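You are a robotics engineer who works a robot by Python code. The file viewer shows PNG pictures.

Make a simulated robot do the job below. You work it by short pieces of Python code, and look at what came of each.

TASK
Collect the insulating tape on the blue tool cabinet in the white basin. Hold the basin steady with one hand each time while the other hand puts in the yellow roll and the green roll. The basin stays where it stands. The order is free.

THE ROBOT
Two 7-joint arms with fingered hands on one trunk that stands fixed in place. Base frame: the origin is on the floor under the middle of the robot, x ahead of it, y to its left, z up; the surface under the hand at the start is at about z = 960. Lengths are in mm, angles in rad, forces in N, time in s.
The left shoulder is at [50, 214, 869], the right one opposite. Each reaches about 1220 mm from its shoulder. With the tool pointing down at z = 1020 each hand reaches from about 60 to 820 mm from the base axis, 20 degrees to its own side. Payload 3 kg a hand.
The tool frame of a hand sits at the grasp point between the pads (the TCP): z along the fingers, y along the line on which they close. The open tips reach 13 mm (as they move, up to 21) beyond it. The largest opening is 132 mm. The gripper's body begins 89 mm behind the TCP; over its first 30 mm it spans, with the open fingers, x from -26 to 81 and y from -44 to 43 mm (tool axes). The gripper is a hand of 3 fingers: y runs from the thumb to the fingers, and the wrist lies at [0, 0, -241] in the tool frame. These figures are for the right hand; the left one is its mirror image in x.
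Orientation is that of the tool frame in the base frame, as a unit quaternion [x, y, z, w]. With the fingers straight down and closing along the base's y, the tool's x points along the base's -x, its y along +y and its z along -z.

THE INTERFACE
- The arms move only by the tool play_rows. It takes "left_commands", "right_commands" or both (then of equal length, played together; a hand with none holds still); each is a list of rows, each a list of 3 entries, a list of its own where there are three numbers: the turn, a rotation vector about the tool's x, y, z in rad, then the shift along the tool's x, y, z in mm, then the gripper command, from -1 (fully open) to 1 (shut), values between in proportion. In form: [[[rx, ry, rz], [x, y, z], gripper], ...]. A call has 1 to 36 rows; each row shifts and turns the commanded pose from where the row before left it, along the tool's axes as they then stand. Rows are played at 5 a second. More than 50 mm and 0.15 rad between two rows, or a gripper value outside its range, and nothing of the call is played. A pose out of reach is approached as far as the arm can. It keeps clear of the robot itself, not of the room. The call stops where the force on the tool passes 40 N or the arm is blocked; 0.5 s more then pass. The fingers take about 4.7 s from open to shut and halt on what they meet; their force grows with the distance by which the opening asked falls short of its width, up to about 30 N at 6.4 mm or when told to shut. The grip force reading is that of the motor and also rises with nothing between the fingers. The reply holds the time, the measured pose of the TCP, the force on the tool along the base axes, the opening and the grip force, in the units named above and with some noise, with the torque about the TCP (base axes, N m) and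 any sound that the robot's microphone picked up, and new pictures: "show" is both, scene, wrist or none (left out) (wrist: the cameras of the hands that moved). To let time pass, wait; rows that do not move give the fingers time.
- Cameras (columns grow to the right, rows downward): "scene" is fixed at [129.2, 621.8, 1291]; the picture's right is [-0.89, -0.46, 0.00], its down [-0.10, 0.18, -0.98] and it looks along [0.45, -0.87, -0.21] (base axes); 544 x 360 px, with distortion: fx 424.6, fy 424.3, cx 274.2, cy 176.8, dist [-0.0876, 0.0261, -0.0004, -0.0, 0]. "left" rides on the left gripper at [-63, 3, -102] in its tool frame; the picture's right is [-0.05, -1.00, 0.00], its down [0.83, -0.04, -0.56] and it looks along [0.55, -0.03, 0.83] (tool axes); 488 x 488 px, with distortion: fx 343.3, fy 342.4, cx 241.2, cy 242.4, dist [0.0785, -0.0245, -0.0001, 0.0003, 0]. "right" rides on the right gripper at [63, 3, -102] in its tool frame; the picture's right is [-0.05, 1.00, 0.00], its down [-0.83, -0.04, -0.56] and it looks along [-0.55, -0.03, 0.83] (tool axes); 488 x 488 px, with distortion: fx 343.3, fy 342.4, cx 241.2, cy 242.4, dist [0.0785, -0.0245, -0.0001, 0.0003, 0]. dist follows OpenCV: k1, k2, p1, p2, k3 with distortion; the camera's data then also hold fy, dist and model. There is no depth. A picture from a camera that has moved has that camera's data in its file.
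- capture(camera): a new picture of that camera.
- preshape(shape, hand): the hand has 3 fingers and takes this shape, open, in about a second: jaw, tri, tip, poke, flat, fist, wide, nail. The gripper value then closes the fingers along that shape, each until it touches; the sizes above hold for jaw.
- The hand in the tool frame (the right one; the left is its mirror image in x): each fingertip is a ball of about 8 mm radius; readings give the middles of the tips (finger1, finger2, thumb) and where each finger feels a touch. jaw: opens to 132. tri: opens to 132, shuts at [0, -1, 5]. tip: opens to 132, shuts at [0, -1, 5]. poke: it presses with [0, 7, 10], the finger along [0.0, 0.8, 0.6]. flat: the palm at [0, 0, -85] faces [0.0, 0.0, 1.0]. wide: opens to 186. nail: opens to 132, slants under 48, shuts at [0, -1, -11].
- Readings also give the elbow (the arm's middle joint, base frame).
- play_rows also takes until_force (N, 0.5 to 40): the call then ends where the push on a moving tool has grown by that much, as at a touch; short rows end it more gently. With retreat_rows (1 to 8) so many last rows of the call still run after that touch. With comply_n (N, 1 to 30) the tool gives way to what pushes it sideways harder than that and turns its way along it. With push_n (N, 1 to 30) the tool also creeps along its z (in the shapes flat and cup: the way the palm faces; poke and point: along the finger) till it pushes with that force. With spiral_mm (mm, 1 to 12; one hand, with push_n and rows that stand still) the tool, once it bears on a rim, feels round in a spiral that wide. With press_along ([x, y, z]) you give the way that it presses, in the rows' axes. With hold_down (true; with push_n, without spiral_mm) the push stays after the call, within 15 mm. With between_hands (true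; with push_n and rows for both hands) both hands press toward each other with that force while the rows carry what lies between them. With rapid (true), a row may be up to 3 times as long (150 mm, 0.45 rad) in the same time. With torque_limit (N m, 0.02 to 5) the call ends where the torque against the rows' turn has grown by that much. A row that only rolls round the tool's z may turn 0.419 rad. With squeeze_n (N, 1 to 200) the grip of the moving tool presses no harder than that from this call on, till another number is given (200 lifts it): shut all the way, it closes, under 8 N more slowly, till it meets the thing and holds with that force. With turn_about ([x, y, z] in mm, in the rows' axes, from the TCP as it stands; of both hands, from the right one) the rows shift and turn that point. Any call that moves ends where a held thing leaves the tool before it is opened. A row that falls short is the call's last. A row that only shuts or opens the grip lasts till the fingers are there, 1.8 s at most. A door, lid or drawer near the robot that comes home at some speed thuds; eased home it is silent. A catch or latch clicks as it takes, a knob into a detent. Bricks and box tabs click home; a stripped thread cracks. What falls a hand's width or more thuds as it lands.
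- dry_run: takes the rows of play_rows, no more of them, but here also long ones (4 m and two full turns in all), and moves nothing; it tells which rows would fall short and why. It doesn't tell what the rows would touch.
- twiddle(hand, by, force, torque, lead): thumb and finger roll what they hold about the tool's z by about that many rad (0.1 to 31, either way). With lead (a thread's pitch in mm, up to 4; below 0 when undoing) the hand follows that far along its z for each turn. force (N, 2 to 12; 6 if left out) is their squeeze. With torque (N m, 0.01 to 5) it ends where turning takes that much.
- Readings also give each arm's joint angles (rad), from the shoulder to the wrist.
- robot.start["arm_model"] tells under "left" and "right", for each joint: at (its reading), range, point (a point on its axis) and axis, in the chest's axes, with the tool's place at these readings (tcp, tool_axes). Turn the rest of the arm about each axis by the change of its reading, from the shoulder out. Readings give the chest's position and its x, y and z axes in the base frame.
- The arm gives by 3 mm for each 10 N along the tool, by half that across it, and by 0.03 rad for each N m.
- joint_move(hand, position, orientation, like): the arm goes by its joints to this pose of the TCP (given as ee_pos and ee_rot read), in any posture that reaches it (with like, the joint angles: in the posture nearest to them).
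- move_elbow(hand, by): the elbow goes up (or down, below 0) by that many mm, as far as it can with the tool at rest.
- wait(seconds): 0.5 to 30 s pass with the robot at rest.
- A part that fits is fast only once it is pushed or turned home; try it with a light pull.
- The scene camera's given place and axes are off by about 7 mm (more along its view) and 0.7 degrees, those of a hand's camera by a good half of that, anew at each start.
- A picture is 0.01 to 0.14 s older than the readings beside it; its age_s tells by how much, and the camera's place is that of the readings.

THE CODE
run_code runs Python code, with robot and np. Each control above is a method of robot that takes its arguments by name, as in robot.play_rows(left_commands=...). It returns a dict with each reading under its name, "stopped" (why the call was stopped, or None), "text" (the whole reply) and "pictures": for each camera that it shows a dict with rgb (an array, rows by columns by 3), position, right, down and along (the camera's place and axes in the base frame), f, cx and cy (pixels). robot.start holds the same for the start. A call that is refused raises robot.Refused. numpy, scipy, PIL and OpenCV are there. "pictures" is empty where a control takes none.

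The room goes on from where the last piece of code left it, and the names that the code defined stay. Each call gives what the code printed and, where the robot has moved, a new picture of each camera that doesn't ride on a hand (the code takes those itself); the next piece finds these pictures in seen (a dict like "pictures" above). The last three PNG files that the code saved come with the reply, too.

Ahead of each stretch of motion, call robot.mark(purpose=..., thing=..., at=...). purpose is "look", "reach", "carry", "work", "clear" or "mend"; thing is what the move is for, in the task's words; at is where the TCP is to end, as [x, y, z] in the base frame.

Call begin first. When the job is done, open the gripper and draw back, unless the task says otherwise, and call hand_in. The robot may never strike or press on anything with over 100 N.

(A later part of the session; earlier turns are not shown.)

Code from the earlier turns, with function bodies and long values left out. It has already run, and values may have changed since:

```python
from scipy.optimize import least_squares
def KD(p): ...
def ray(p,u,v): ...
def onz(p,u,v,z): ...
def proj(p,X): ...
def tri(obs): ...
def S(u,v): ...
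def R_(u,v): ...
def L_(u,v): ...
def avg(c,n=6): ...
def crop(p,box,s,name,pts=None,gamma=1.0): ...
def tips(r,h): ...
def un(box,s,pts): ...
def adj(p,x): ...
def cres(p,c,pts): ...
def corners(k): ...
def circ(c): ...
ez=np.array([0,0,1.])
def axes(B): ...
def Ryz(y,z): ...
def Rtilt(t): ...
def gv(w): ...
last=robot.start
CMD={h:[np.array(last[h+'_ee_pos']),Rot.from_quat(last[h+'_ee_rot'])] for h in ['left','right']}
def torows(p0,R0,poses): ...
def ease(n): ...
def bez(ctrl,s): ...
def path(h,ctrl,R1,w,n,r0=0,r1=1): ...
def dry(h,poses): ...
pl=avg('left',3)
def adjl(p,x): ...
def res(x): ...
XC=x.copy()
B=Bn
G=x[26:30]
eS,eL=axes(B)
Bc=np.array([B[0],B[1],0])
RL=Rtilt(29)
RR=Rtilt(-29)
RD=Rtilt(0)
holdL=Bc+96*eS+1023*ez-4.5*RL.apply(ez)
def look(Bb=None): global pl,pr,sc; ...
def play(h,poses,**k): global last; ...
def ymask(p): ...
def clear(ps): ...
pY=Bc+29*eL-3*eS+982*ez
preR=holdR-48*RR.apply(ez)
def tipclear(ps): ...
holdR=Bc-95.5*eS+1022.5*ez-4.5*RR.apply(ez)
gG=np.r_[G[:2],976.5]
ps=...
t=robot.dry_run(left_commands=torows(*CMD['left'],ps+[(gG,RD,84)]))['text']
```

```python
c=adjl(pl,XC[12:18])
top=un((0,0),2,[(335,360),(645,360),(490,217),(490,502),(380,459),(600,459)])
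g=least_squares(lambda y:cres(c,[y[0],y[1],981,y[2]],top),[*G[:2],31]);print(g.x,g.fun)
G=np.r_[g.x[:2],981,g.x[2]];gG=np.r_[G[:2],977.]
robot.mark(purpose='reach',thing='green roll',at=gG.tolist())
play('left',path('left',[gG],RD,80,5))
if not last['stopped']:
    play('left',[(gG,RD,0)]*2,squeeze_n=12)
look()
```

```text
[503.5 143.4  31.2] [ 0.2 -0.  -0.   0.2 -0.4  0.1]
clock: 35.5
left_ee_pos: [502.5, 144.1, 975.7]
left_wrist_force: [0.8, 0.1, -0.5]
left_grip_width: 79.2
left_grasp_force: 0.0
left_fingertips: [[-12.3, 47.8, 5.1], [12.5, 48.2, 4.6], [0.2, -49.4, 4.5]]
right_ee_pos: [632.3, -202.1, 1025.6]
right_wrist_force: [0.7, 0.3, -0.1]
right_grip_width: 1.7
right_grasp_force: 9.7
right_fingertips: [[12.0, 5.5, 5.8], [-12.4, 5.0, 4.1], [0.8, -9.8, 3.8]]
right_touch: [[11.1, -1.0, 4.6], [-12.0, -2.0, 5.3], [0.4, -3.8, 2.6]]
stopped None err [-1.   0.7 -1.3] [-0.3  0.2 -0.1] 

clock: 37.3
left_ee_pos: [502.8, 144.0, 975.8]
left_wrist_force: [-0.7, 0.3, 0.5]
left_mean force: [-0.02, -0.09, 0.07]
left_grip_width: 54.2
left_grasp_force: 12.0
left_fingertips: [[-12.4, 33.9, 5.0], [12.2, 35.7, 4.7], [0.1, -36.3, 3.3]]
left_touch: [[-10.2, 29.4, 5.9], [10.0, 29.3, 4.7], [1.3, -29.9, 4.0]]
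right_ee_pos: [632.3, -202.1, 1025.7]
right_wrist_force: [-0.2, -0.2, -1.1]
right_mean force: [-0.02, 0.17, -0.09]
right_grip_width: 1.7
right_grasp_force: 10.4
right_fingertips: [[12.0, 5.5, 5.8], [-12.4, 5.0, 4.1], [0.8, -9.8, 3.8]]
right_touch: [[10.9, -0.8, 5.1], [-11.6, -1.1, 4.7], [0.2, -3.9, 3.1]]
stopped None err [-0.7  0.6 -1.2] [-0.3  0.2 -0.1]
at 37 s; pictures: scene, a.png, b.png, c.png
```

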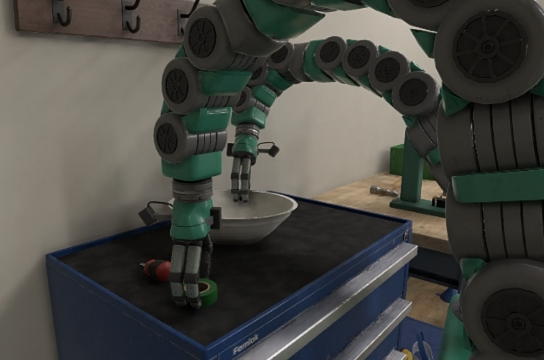

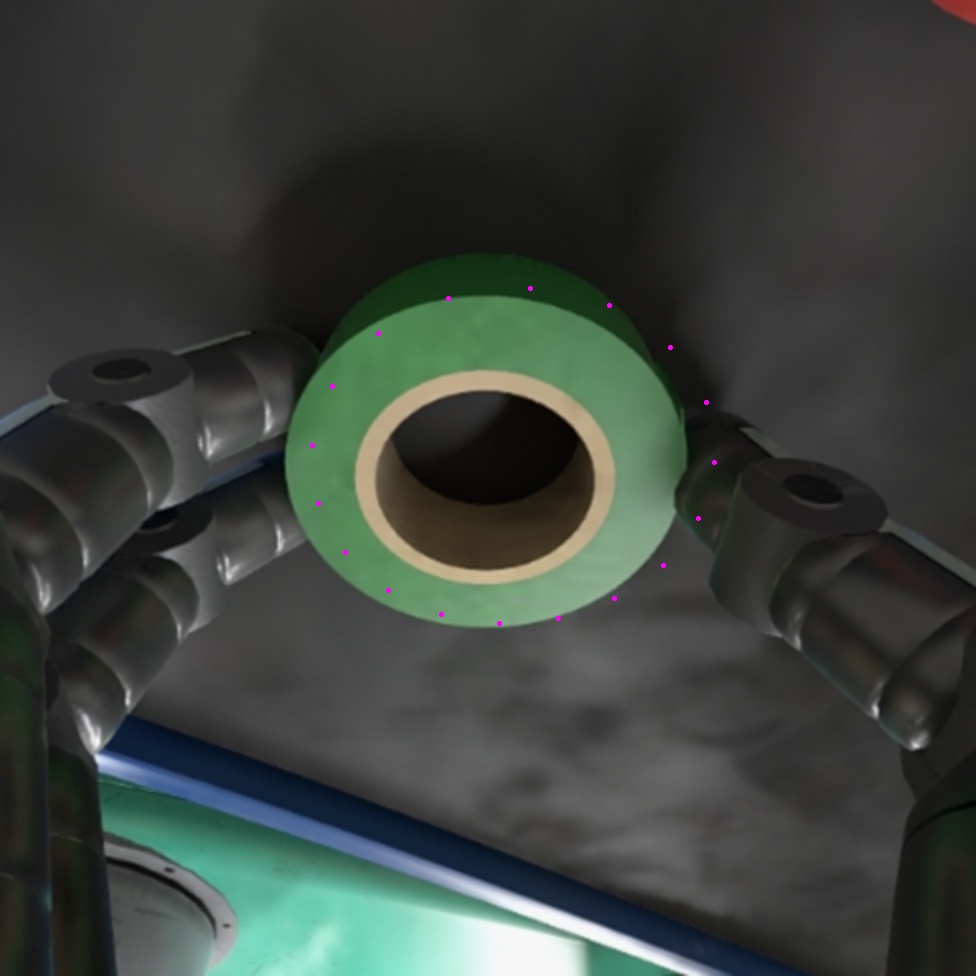

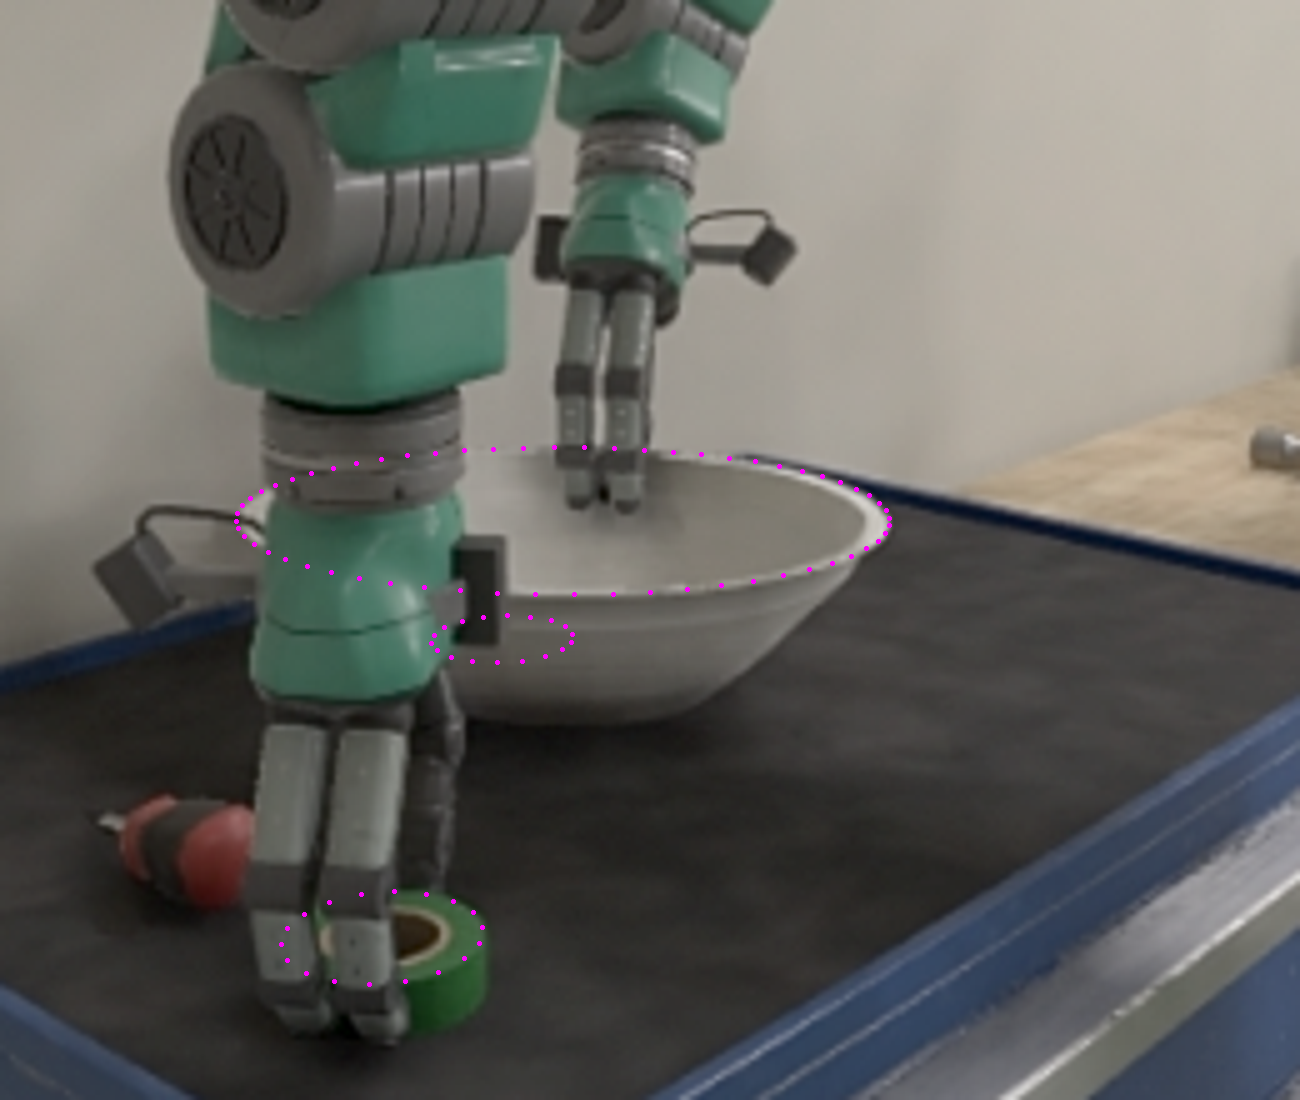

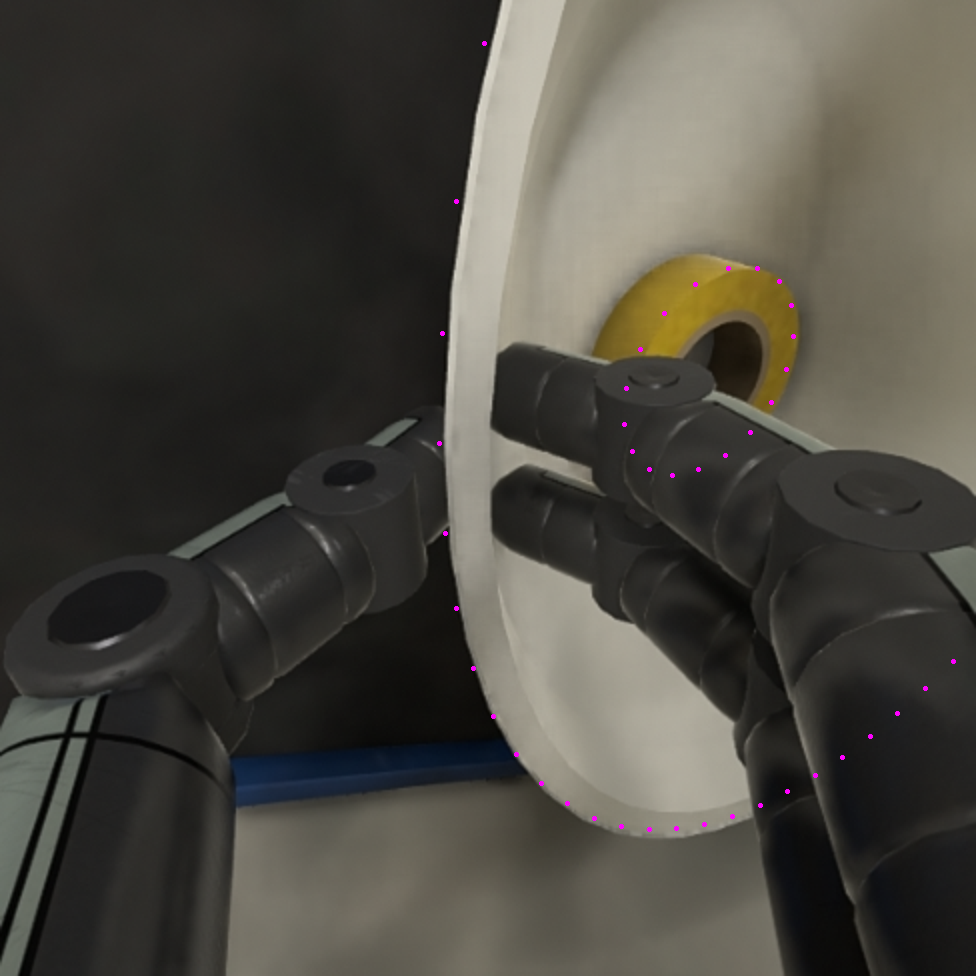

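```python
a=np.radians(8);RG=Ryz(eS,-np.cos(a)*ez-np.sin(a)*eL)
pG=Bc-38.5*eL-1*eS+988*ez
ps=path('left',[gG+150*ez,pG+205*ez,pG+24*ez],RG,0,15,.3,.9)
print(clear(ps),max(np.linalg.norm(r[1]) for r in torows(*CMD['left'],ps)))
t=robot.dry_run(left_commands=torows(*CMD['left'],ps+[(pG,RG,0)]))['text'];print(t)
if 'every row' in t and min(clear(ps))>=20:
    robot.mark(purpose='carry',thing='green roll',at=pG.tolist())
    play('left',ps);G=np.r_[pG[:2],992,31.2];look()
```

```text
[109, 107, 101, 88, 66, 49, 51, 60, 58, 47, 42, 46, 50, 49, 49] 41.73699870602602
every row is in reach
left fingertips at the last pose, as now bent (base frame): [[562.0, -91.0, 982.0], [540.0, -98.0, 985.0], [575.0, -161.0, 984.0]]
clock: 40.7
left_ee_pos: [563.9, -126.8, 1014.5]
left_wrist_force: [-0.2, 0.2, -0.9]
left_grip_width: 53.8
left_grasp_force: 12.2
left_fingertips: [[-12.4, 33.9, 5.0], [12.2, 35.7, 4.7], [0.1, -36.3, 3.3]]
left_touch: [[-10.1, 29.9, 5.3], [9.8, 28.1, 4.4], [0.5, -30.3, 4.5]]
right_ee_pos: [632.3, -202.1, 1025.6]
right_wrist_force: [1.0, -0.5, 0.1]
right_grip_width: 1.7
right_grasp_force: 9.7
right_fingertips: [[12.3, 5.3, 3.9], [-12.4, 5.0, 4.1], [-0.2, -10.7, 3.7]]
right_touch: [[10.8, -0.9, 5.4], [-11.7, -0.9, 5.2], [-0.4, -3.6, 3.3]]
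stopped None err [ 0.8 -0.2  2.5] [-0.2  0.1 -0.1]
at 41 s; pictures: scene, a.png, b.png, c.png
```

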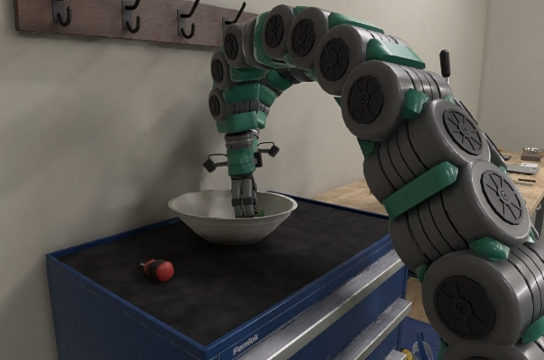

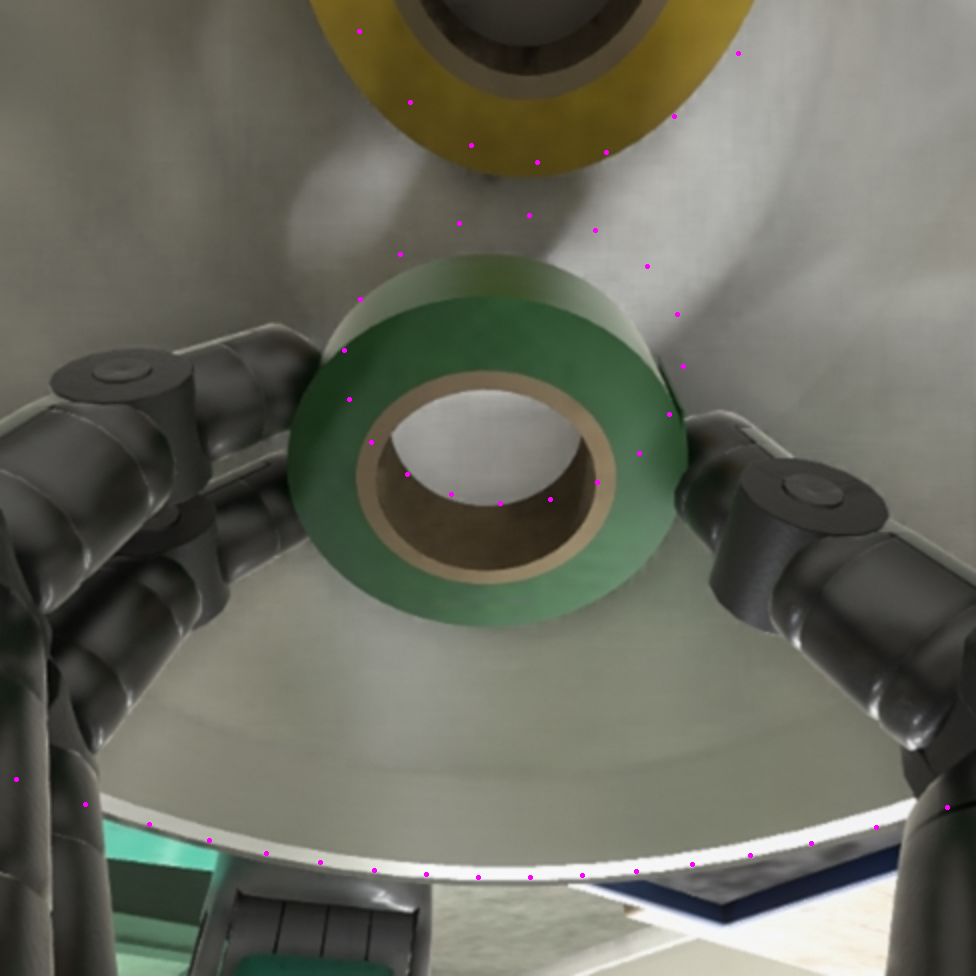

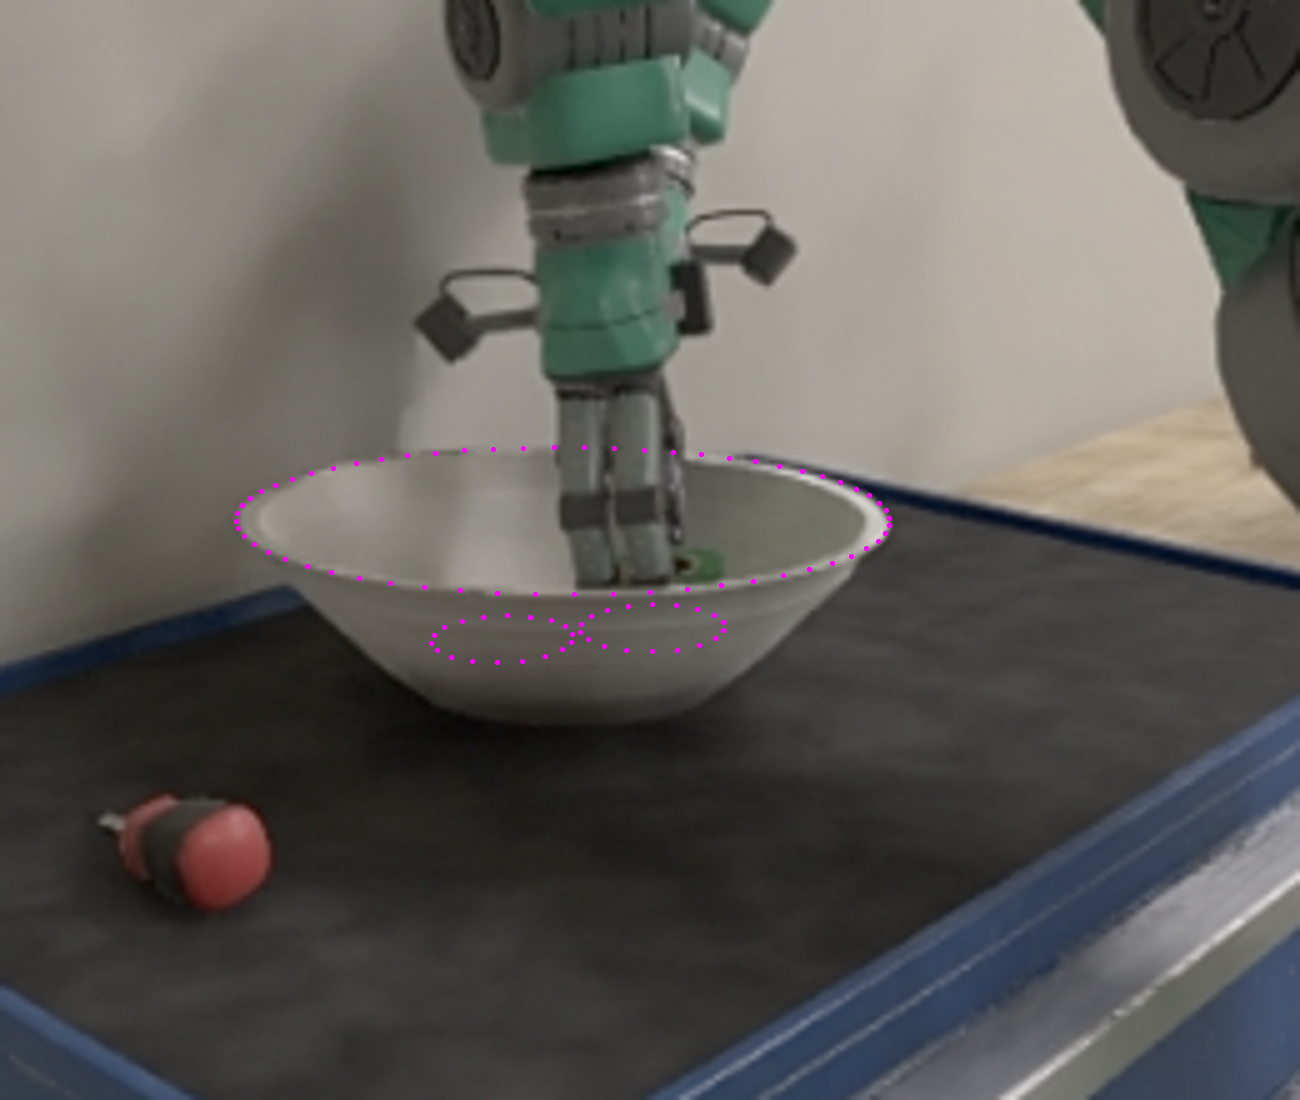

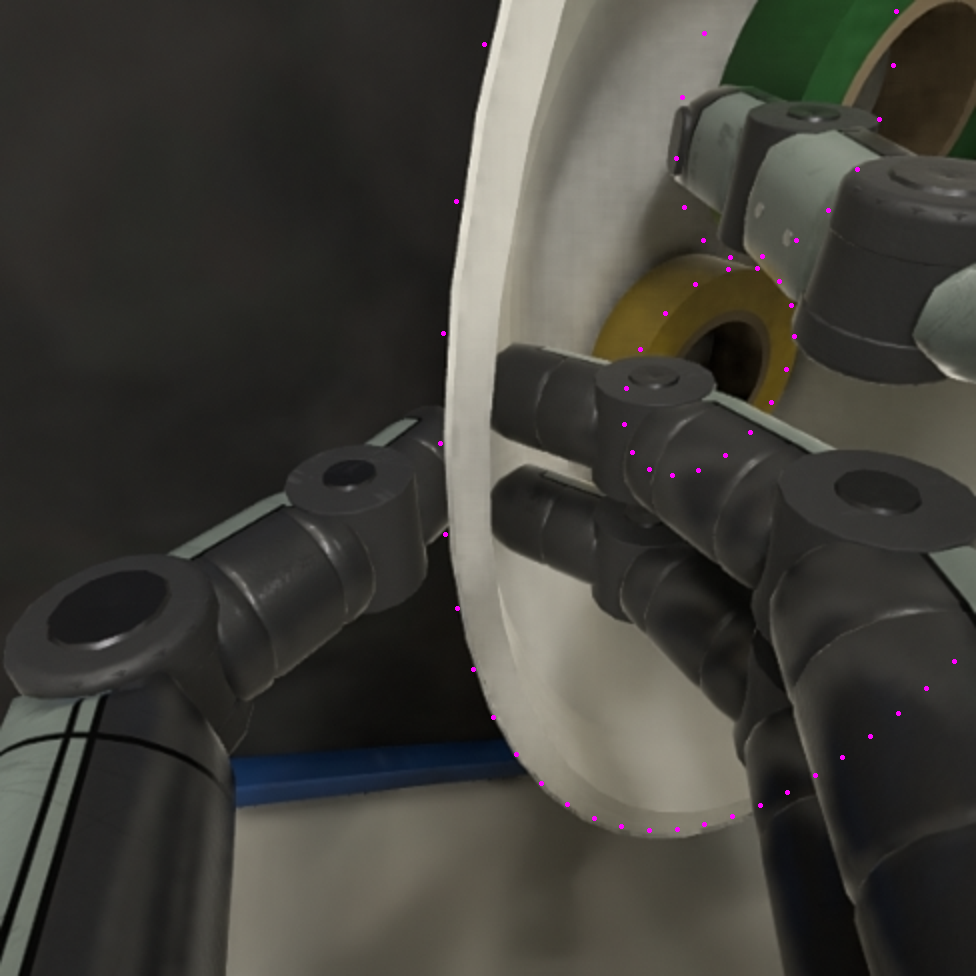

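```python
pG=Bc-39*eL-1*eS+986.5*ez
robot.mark(purpose='carry',thing='green roll',at=pG.tolist())
p0=CMD['left'][0]
play('left',[(p0+(pG-p0)*a,RG,0) for a in [.22,.44,.64,.8,.92,1]],until_force=2.5)
look()
```

```text
clock: 42.4
left_ee_pos: [562.8, -126.5, 987.2]
left_wrist_force: [0.0, -0.3, 0.2]
left_grip_width: 53.8
left_grasp_force: 11.1
left_fingertips: [[-12.4, 33.9, 5.0], [12.2, 35.7, 4.7], [0.1, -36.3, 3.3]]
left_touch: [[-10.2, 29.5, 4.8], [10.1, 29.1, 5.8], [1.5, -29.6, 3.8]]
right_ee_pos: [632.3, -202.2, 1025.6]
right_wrist_force: [-0.2, 0.2, -0.5]
right_grip_width: 1.7
right_grasp_force: 9.8
right_fingertips: [[12.3, 5.3, 3.9], [-12.4, 5.0, 4.1], [-0.3, -10.2, 3.4]]
right_touch: [[10.9, -1.5, 5.0], [-11.9, -0.9, 4.2], [0.5, -3.7, 3.1]]
stopped None err [0.1 0.2 0.7] [-0.1  0.1 -0.1]
at 42 s; pictures: scene, a.png, b.png, c.png
```

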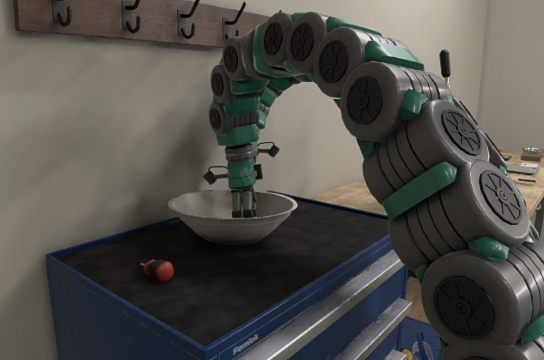

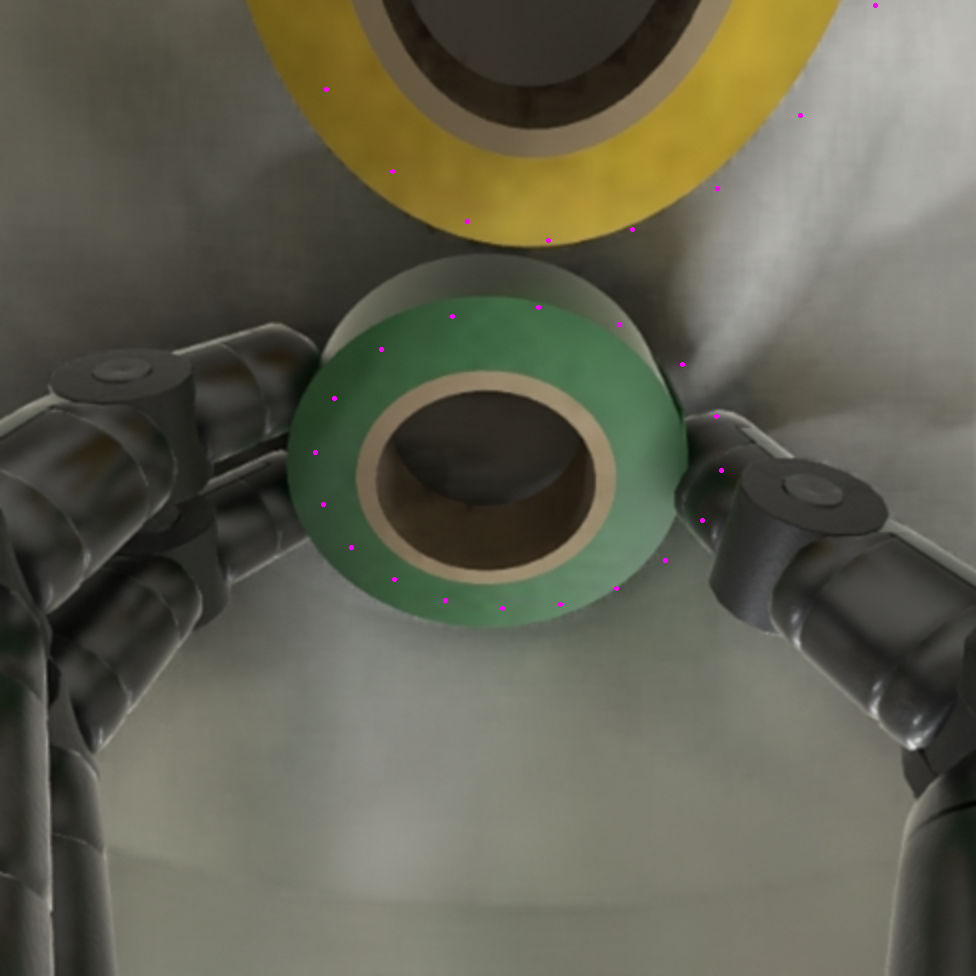

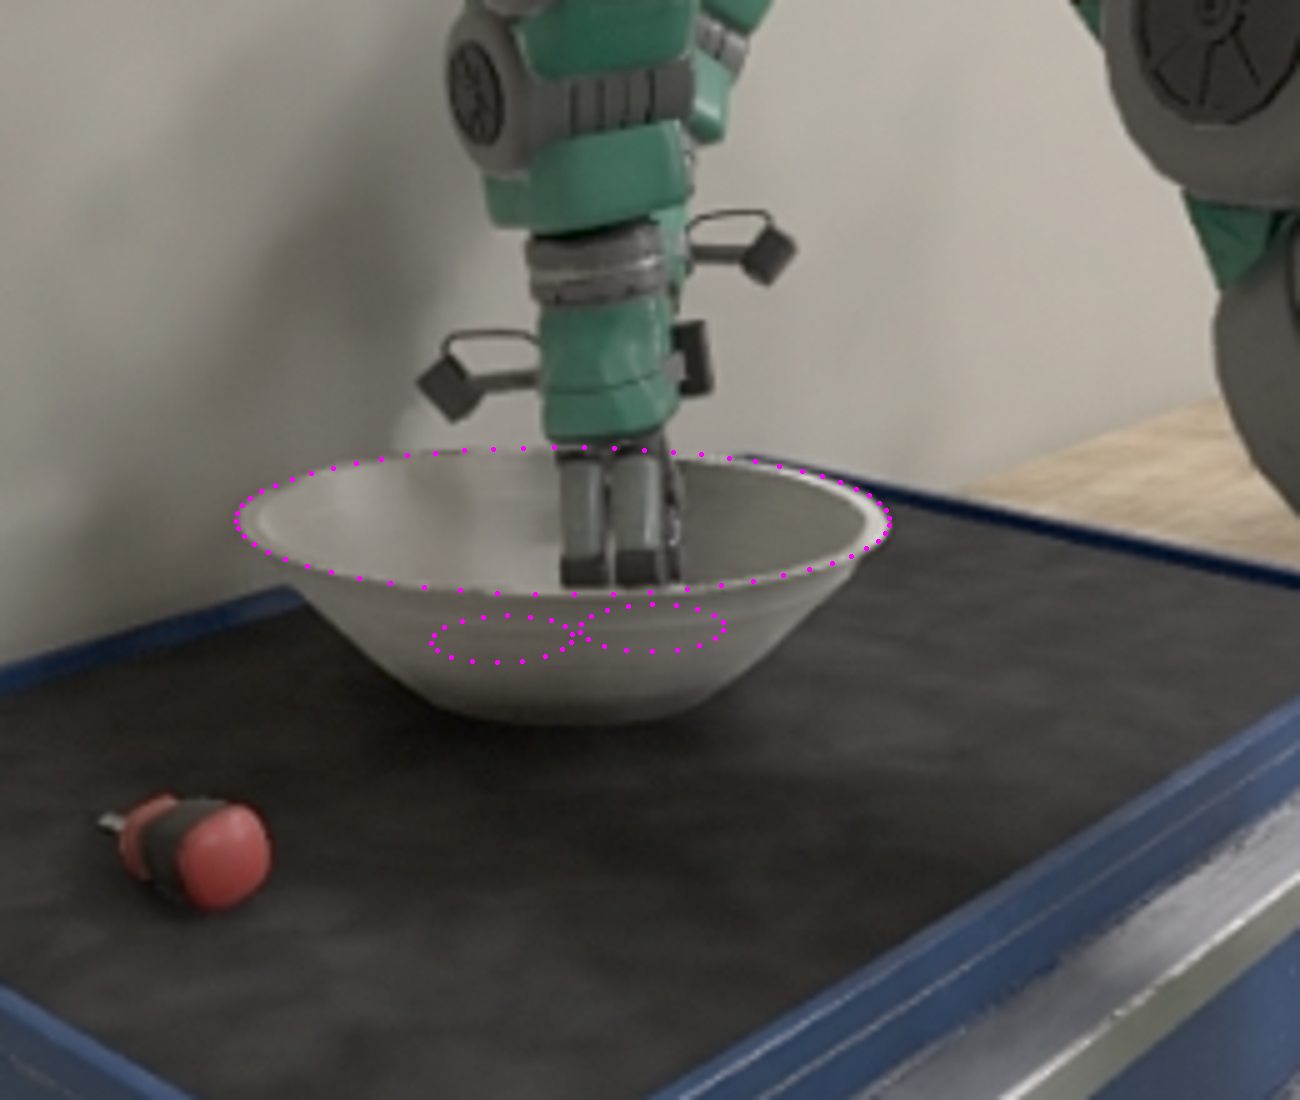

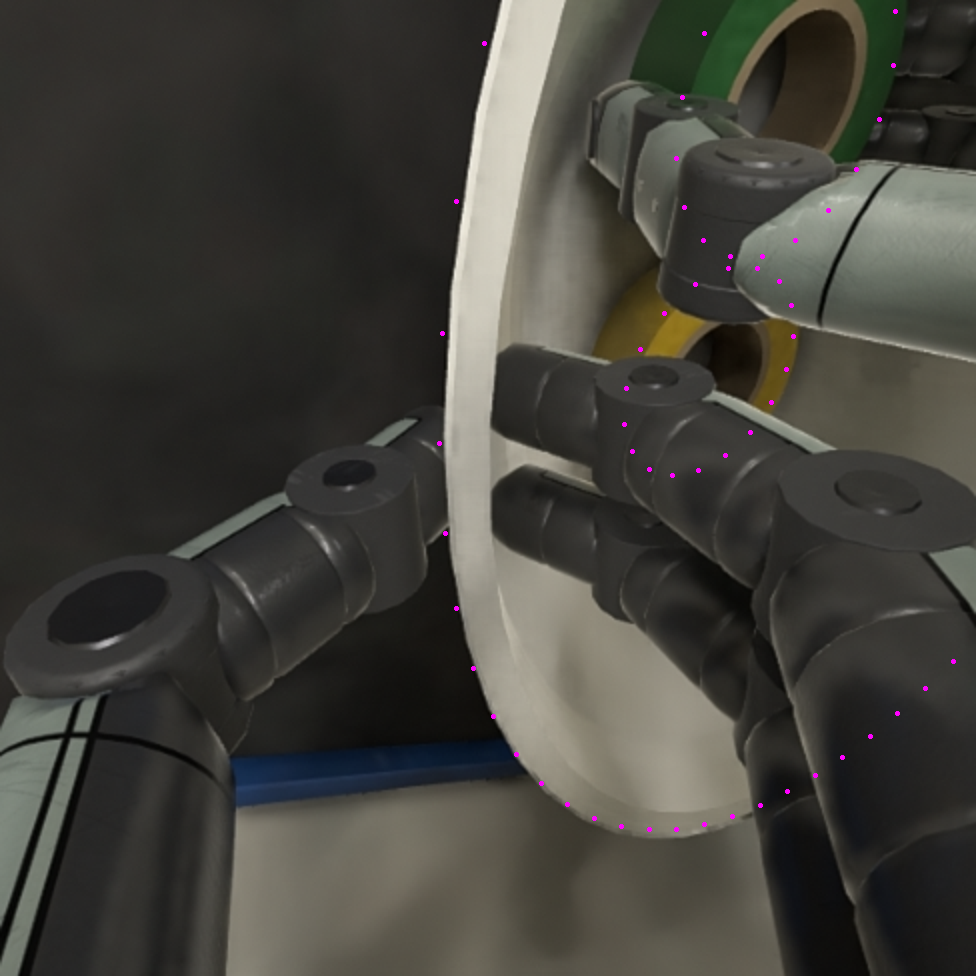

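```python
robot.mark(purpose='clear',thing='green roll',at=pG.tolist())
play('left',[(pG,RG,66)]*2)
look()
```

```text
clock: 44.1
left_ee_pos: [562.1, -127.2, 987.6]
left_wrist_force: [2.7, -2.2, 2.8]
left_mean force: [0.96, -0.85, 0.65]
left_grip_width: 64.5
left_grasp_force: 0.1
left_fingertips: [[-12.2, 41.4, 5.0], [12.2, 40.1, 5.0], [0.1, -41.0, 4.0]]
left_touch: [-, [15.9, 41.7, 13.9], [5.3, -45.1, 13.5]]
right_ee_pos: [632.0, -201.8, 1025.3]
right_wrist_force: [-2.2, 1.7, 0.4]
right_mean force: [-0.69, 0.37, -0.05]
right_grip_width: 1.8
right_grasp_force: 10.2
right_fingertips: [[12.1, 5.3, 5.0], [-12.4, 5.0, 4.1], [-0.3, -10.2, 3.4]]
right_touch: [[10.8, -1.2, 5.1], [-12.1, -0.3, 4.7], [-0.1, -4.1, 3.4]]
stopped None err [-0.6 -0.5  1.1] [-0.1  0.1 -0.1]
at 44 s; pictures: scene, a.png, b.png, c.png
```

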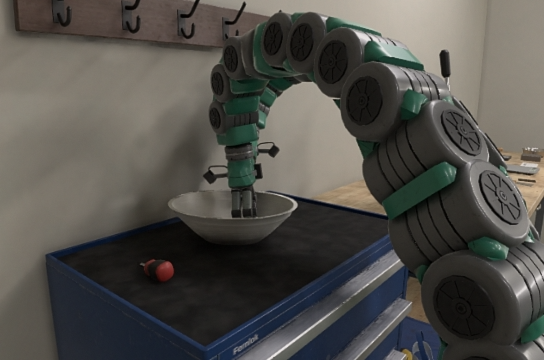

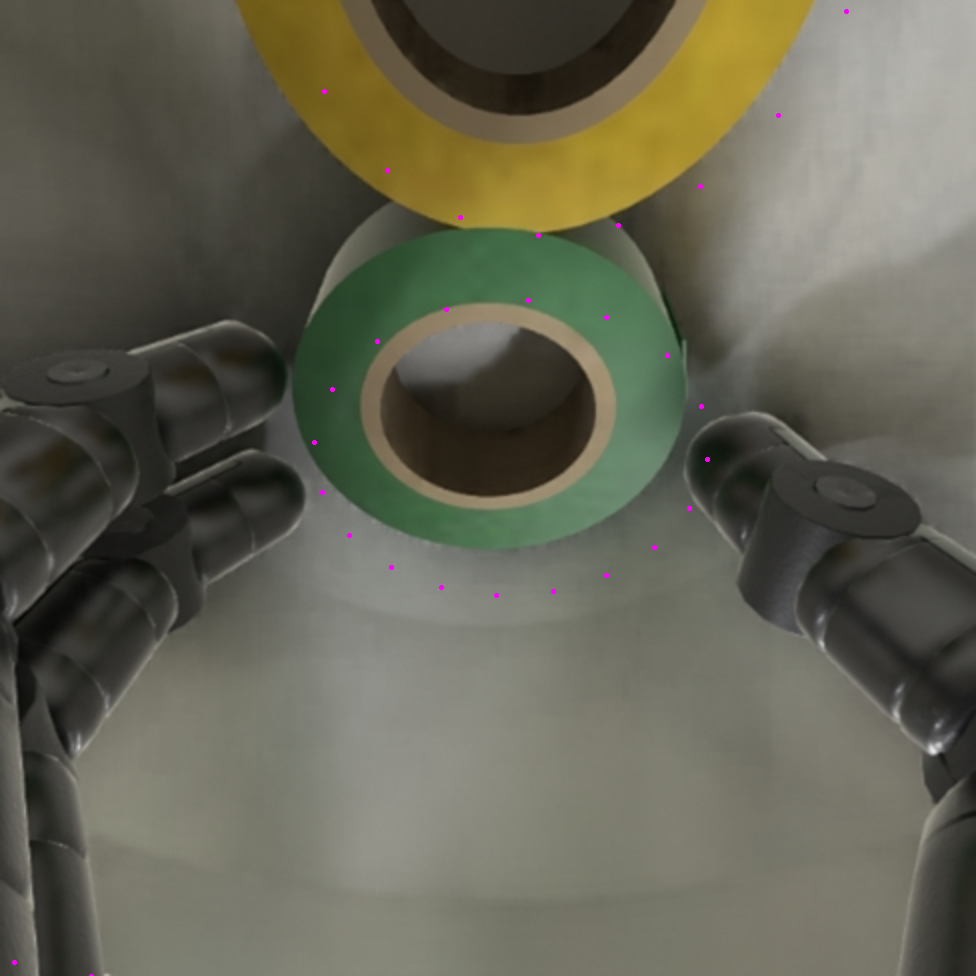

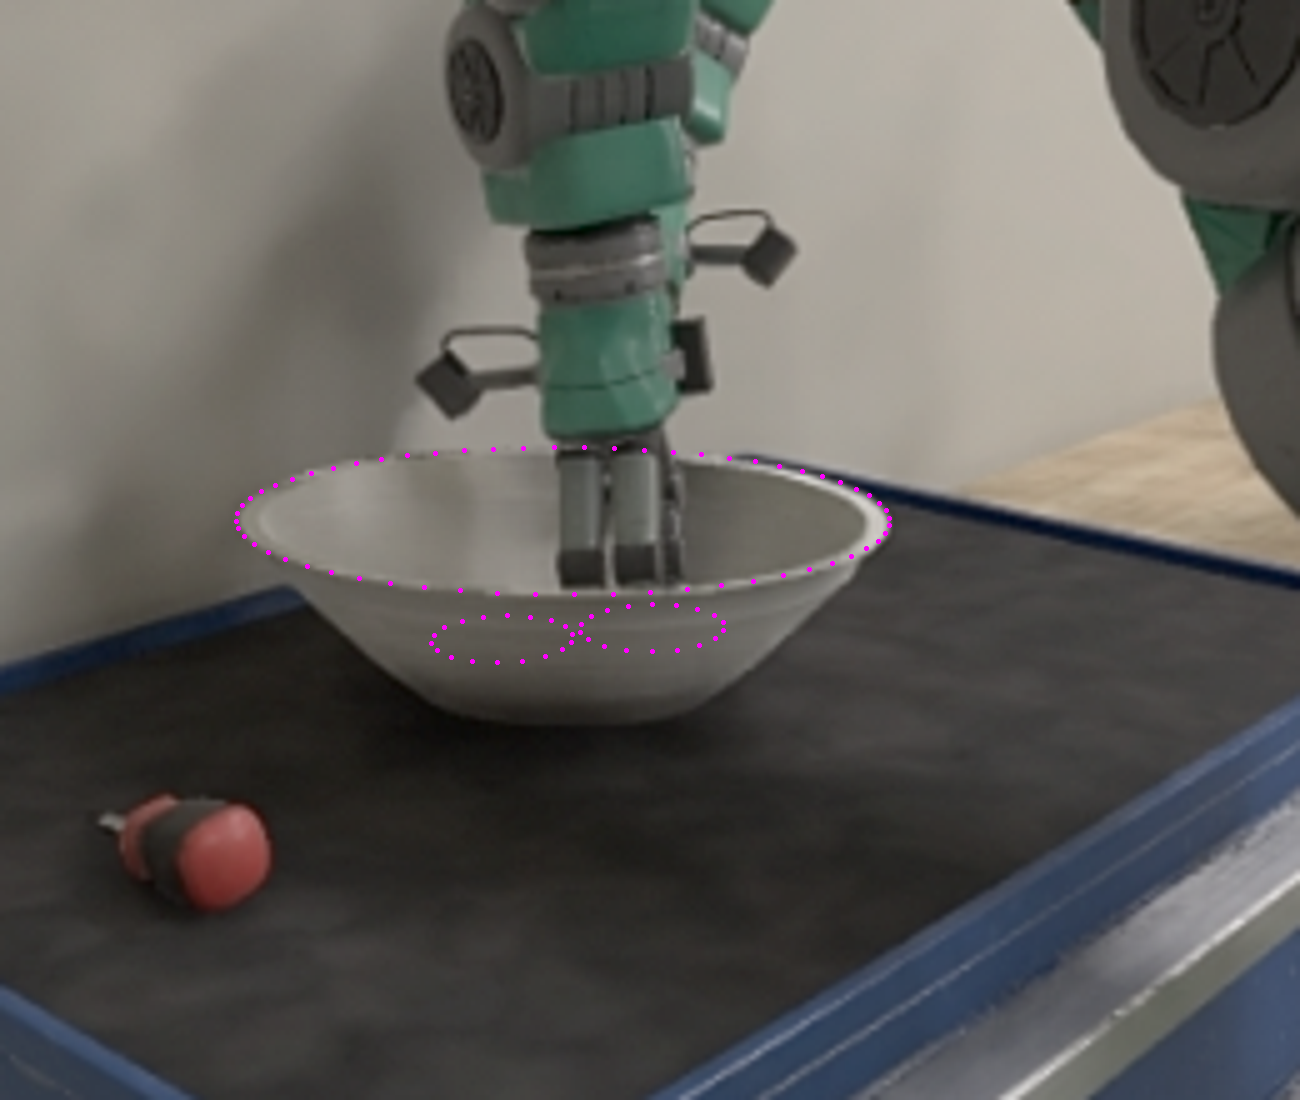

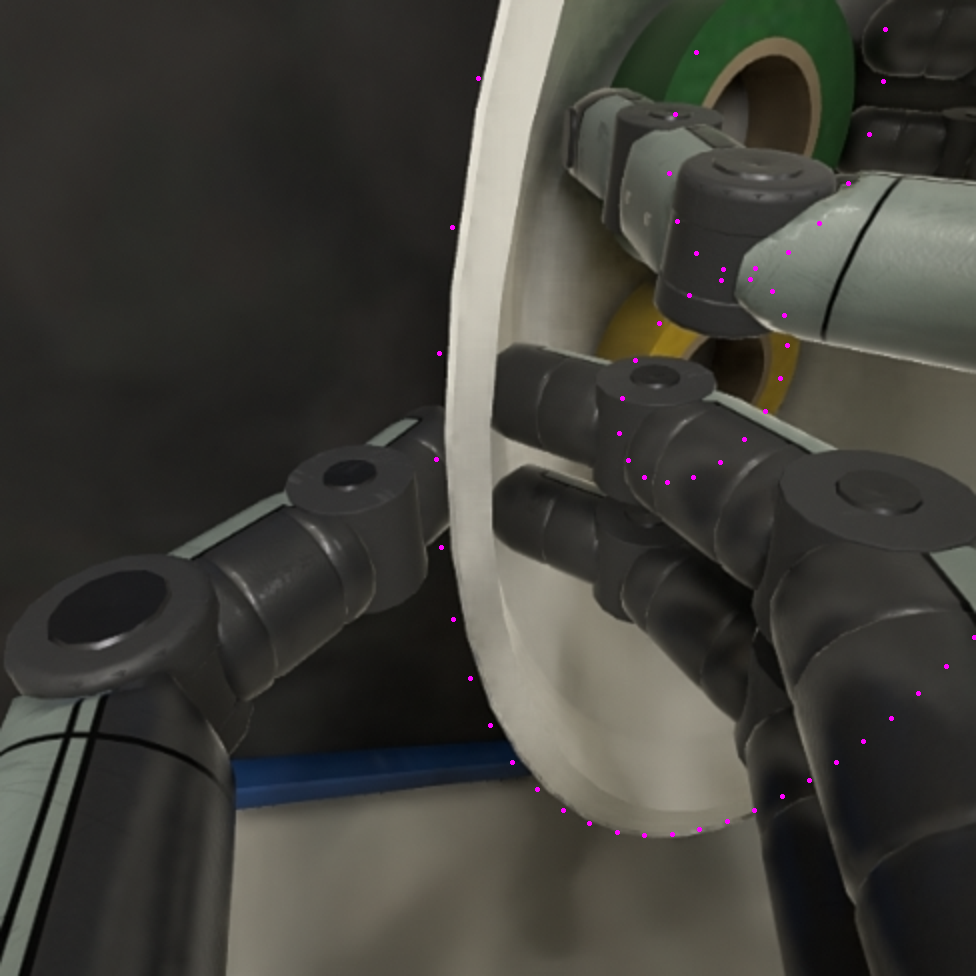

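```python
endL=np.array([510,40,1170.])
ps=path('left',[pG+90*ez,pG+170*ez,endL],RD,lambda a:66 if a<.2 else 132,13,.2,.9)
print(tipclear(ps))
t=robot.dry_run(left_commands=torows(*CMD['left'],ps))['text'];print(t)
if 'every row' in t:
    robot.mark(purpose='clear',thing='green roll',at=endL.tolist())
    play('left',ps);look()
```

```text
[47, 39, 32, 9, 28, 53, 77, 100, 120, 115, 113, 113, 113]
every row is in reach
left fingertips at the last pose, as now bent (base frame): [[507.0, 83.0, 1165.0], [485.0, 74.0, 1165.0], [524.0, 2.0, 1166.0]]
clock: 47.1
left_ee_pos: [510.6, 40.7, 1169.3]
left_wrist_force: [0.3, -0.5, -0.4]
left_grip_width: 132.0
left_grasp_force: 0.0
left_fingertips: [[-11.6, 73.6, 6.0], [12.0, 73.3, 5.4], [-0.3, -74.6, 3.6]]
right_ee_pos: [632.3, -202.2, 1025.6]
right_wrist_force: [0.5, 0.1, -0.5]
right_grip_width: 1.2
right_grasp_force: 10.0
right_fingertips: [[12.0, 4.7, 4.6], [-12.4, 5.0, 4.1], [0.2, -11.4, 5.1]]
right_touch: [[10.8, -0.8, 5.2], [-11.9, -0.9, 5.2], [0.2, -3.7, 2.2]]
stopped None err [ 0.6  0.7 -0.7] [-0.3 -0.2  0.1]
at 47 s; pictures: scene, a.png, b.png, c.png
```

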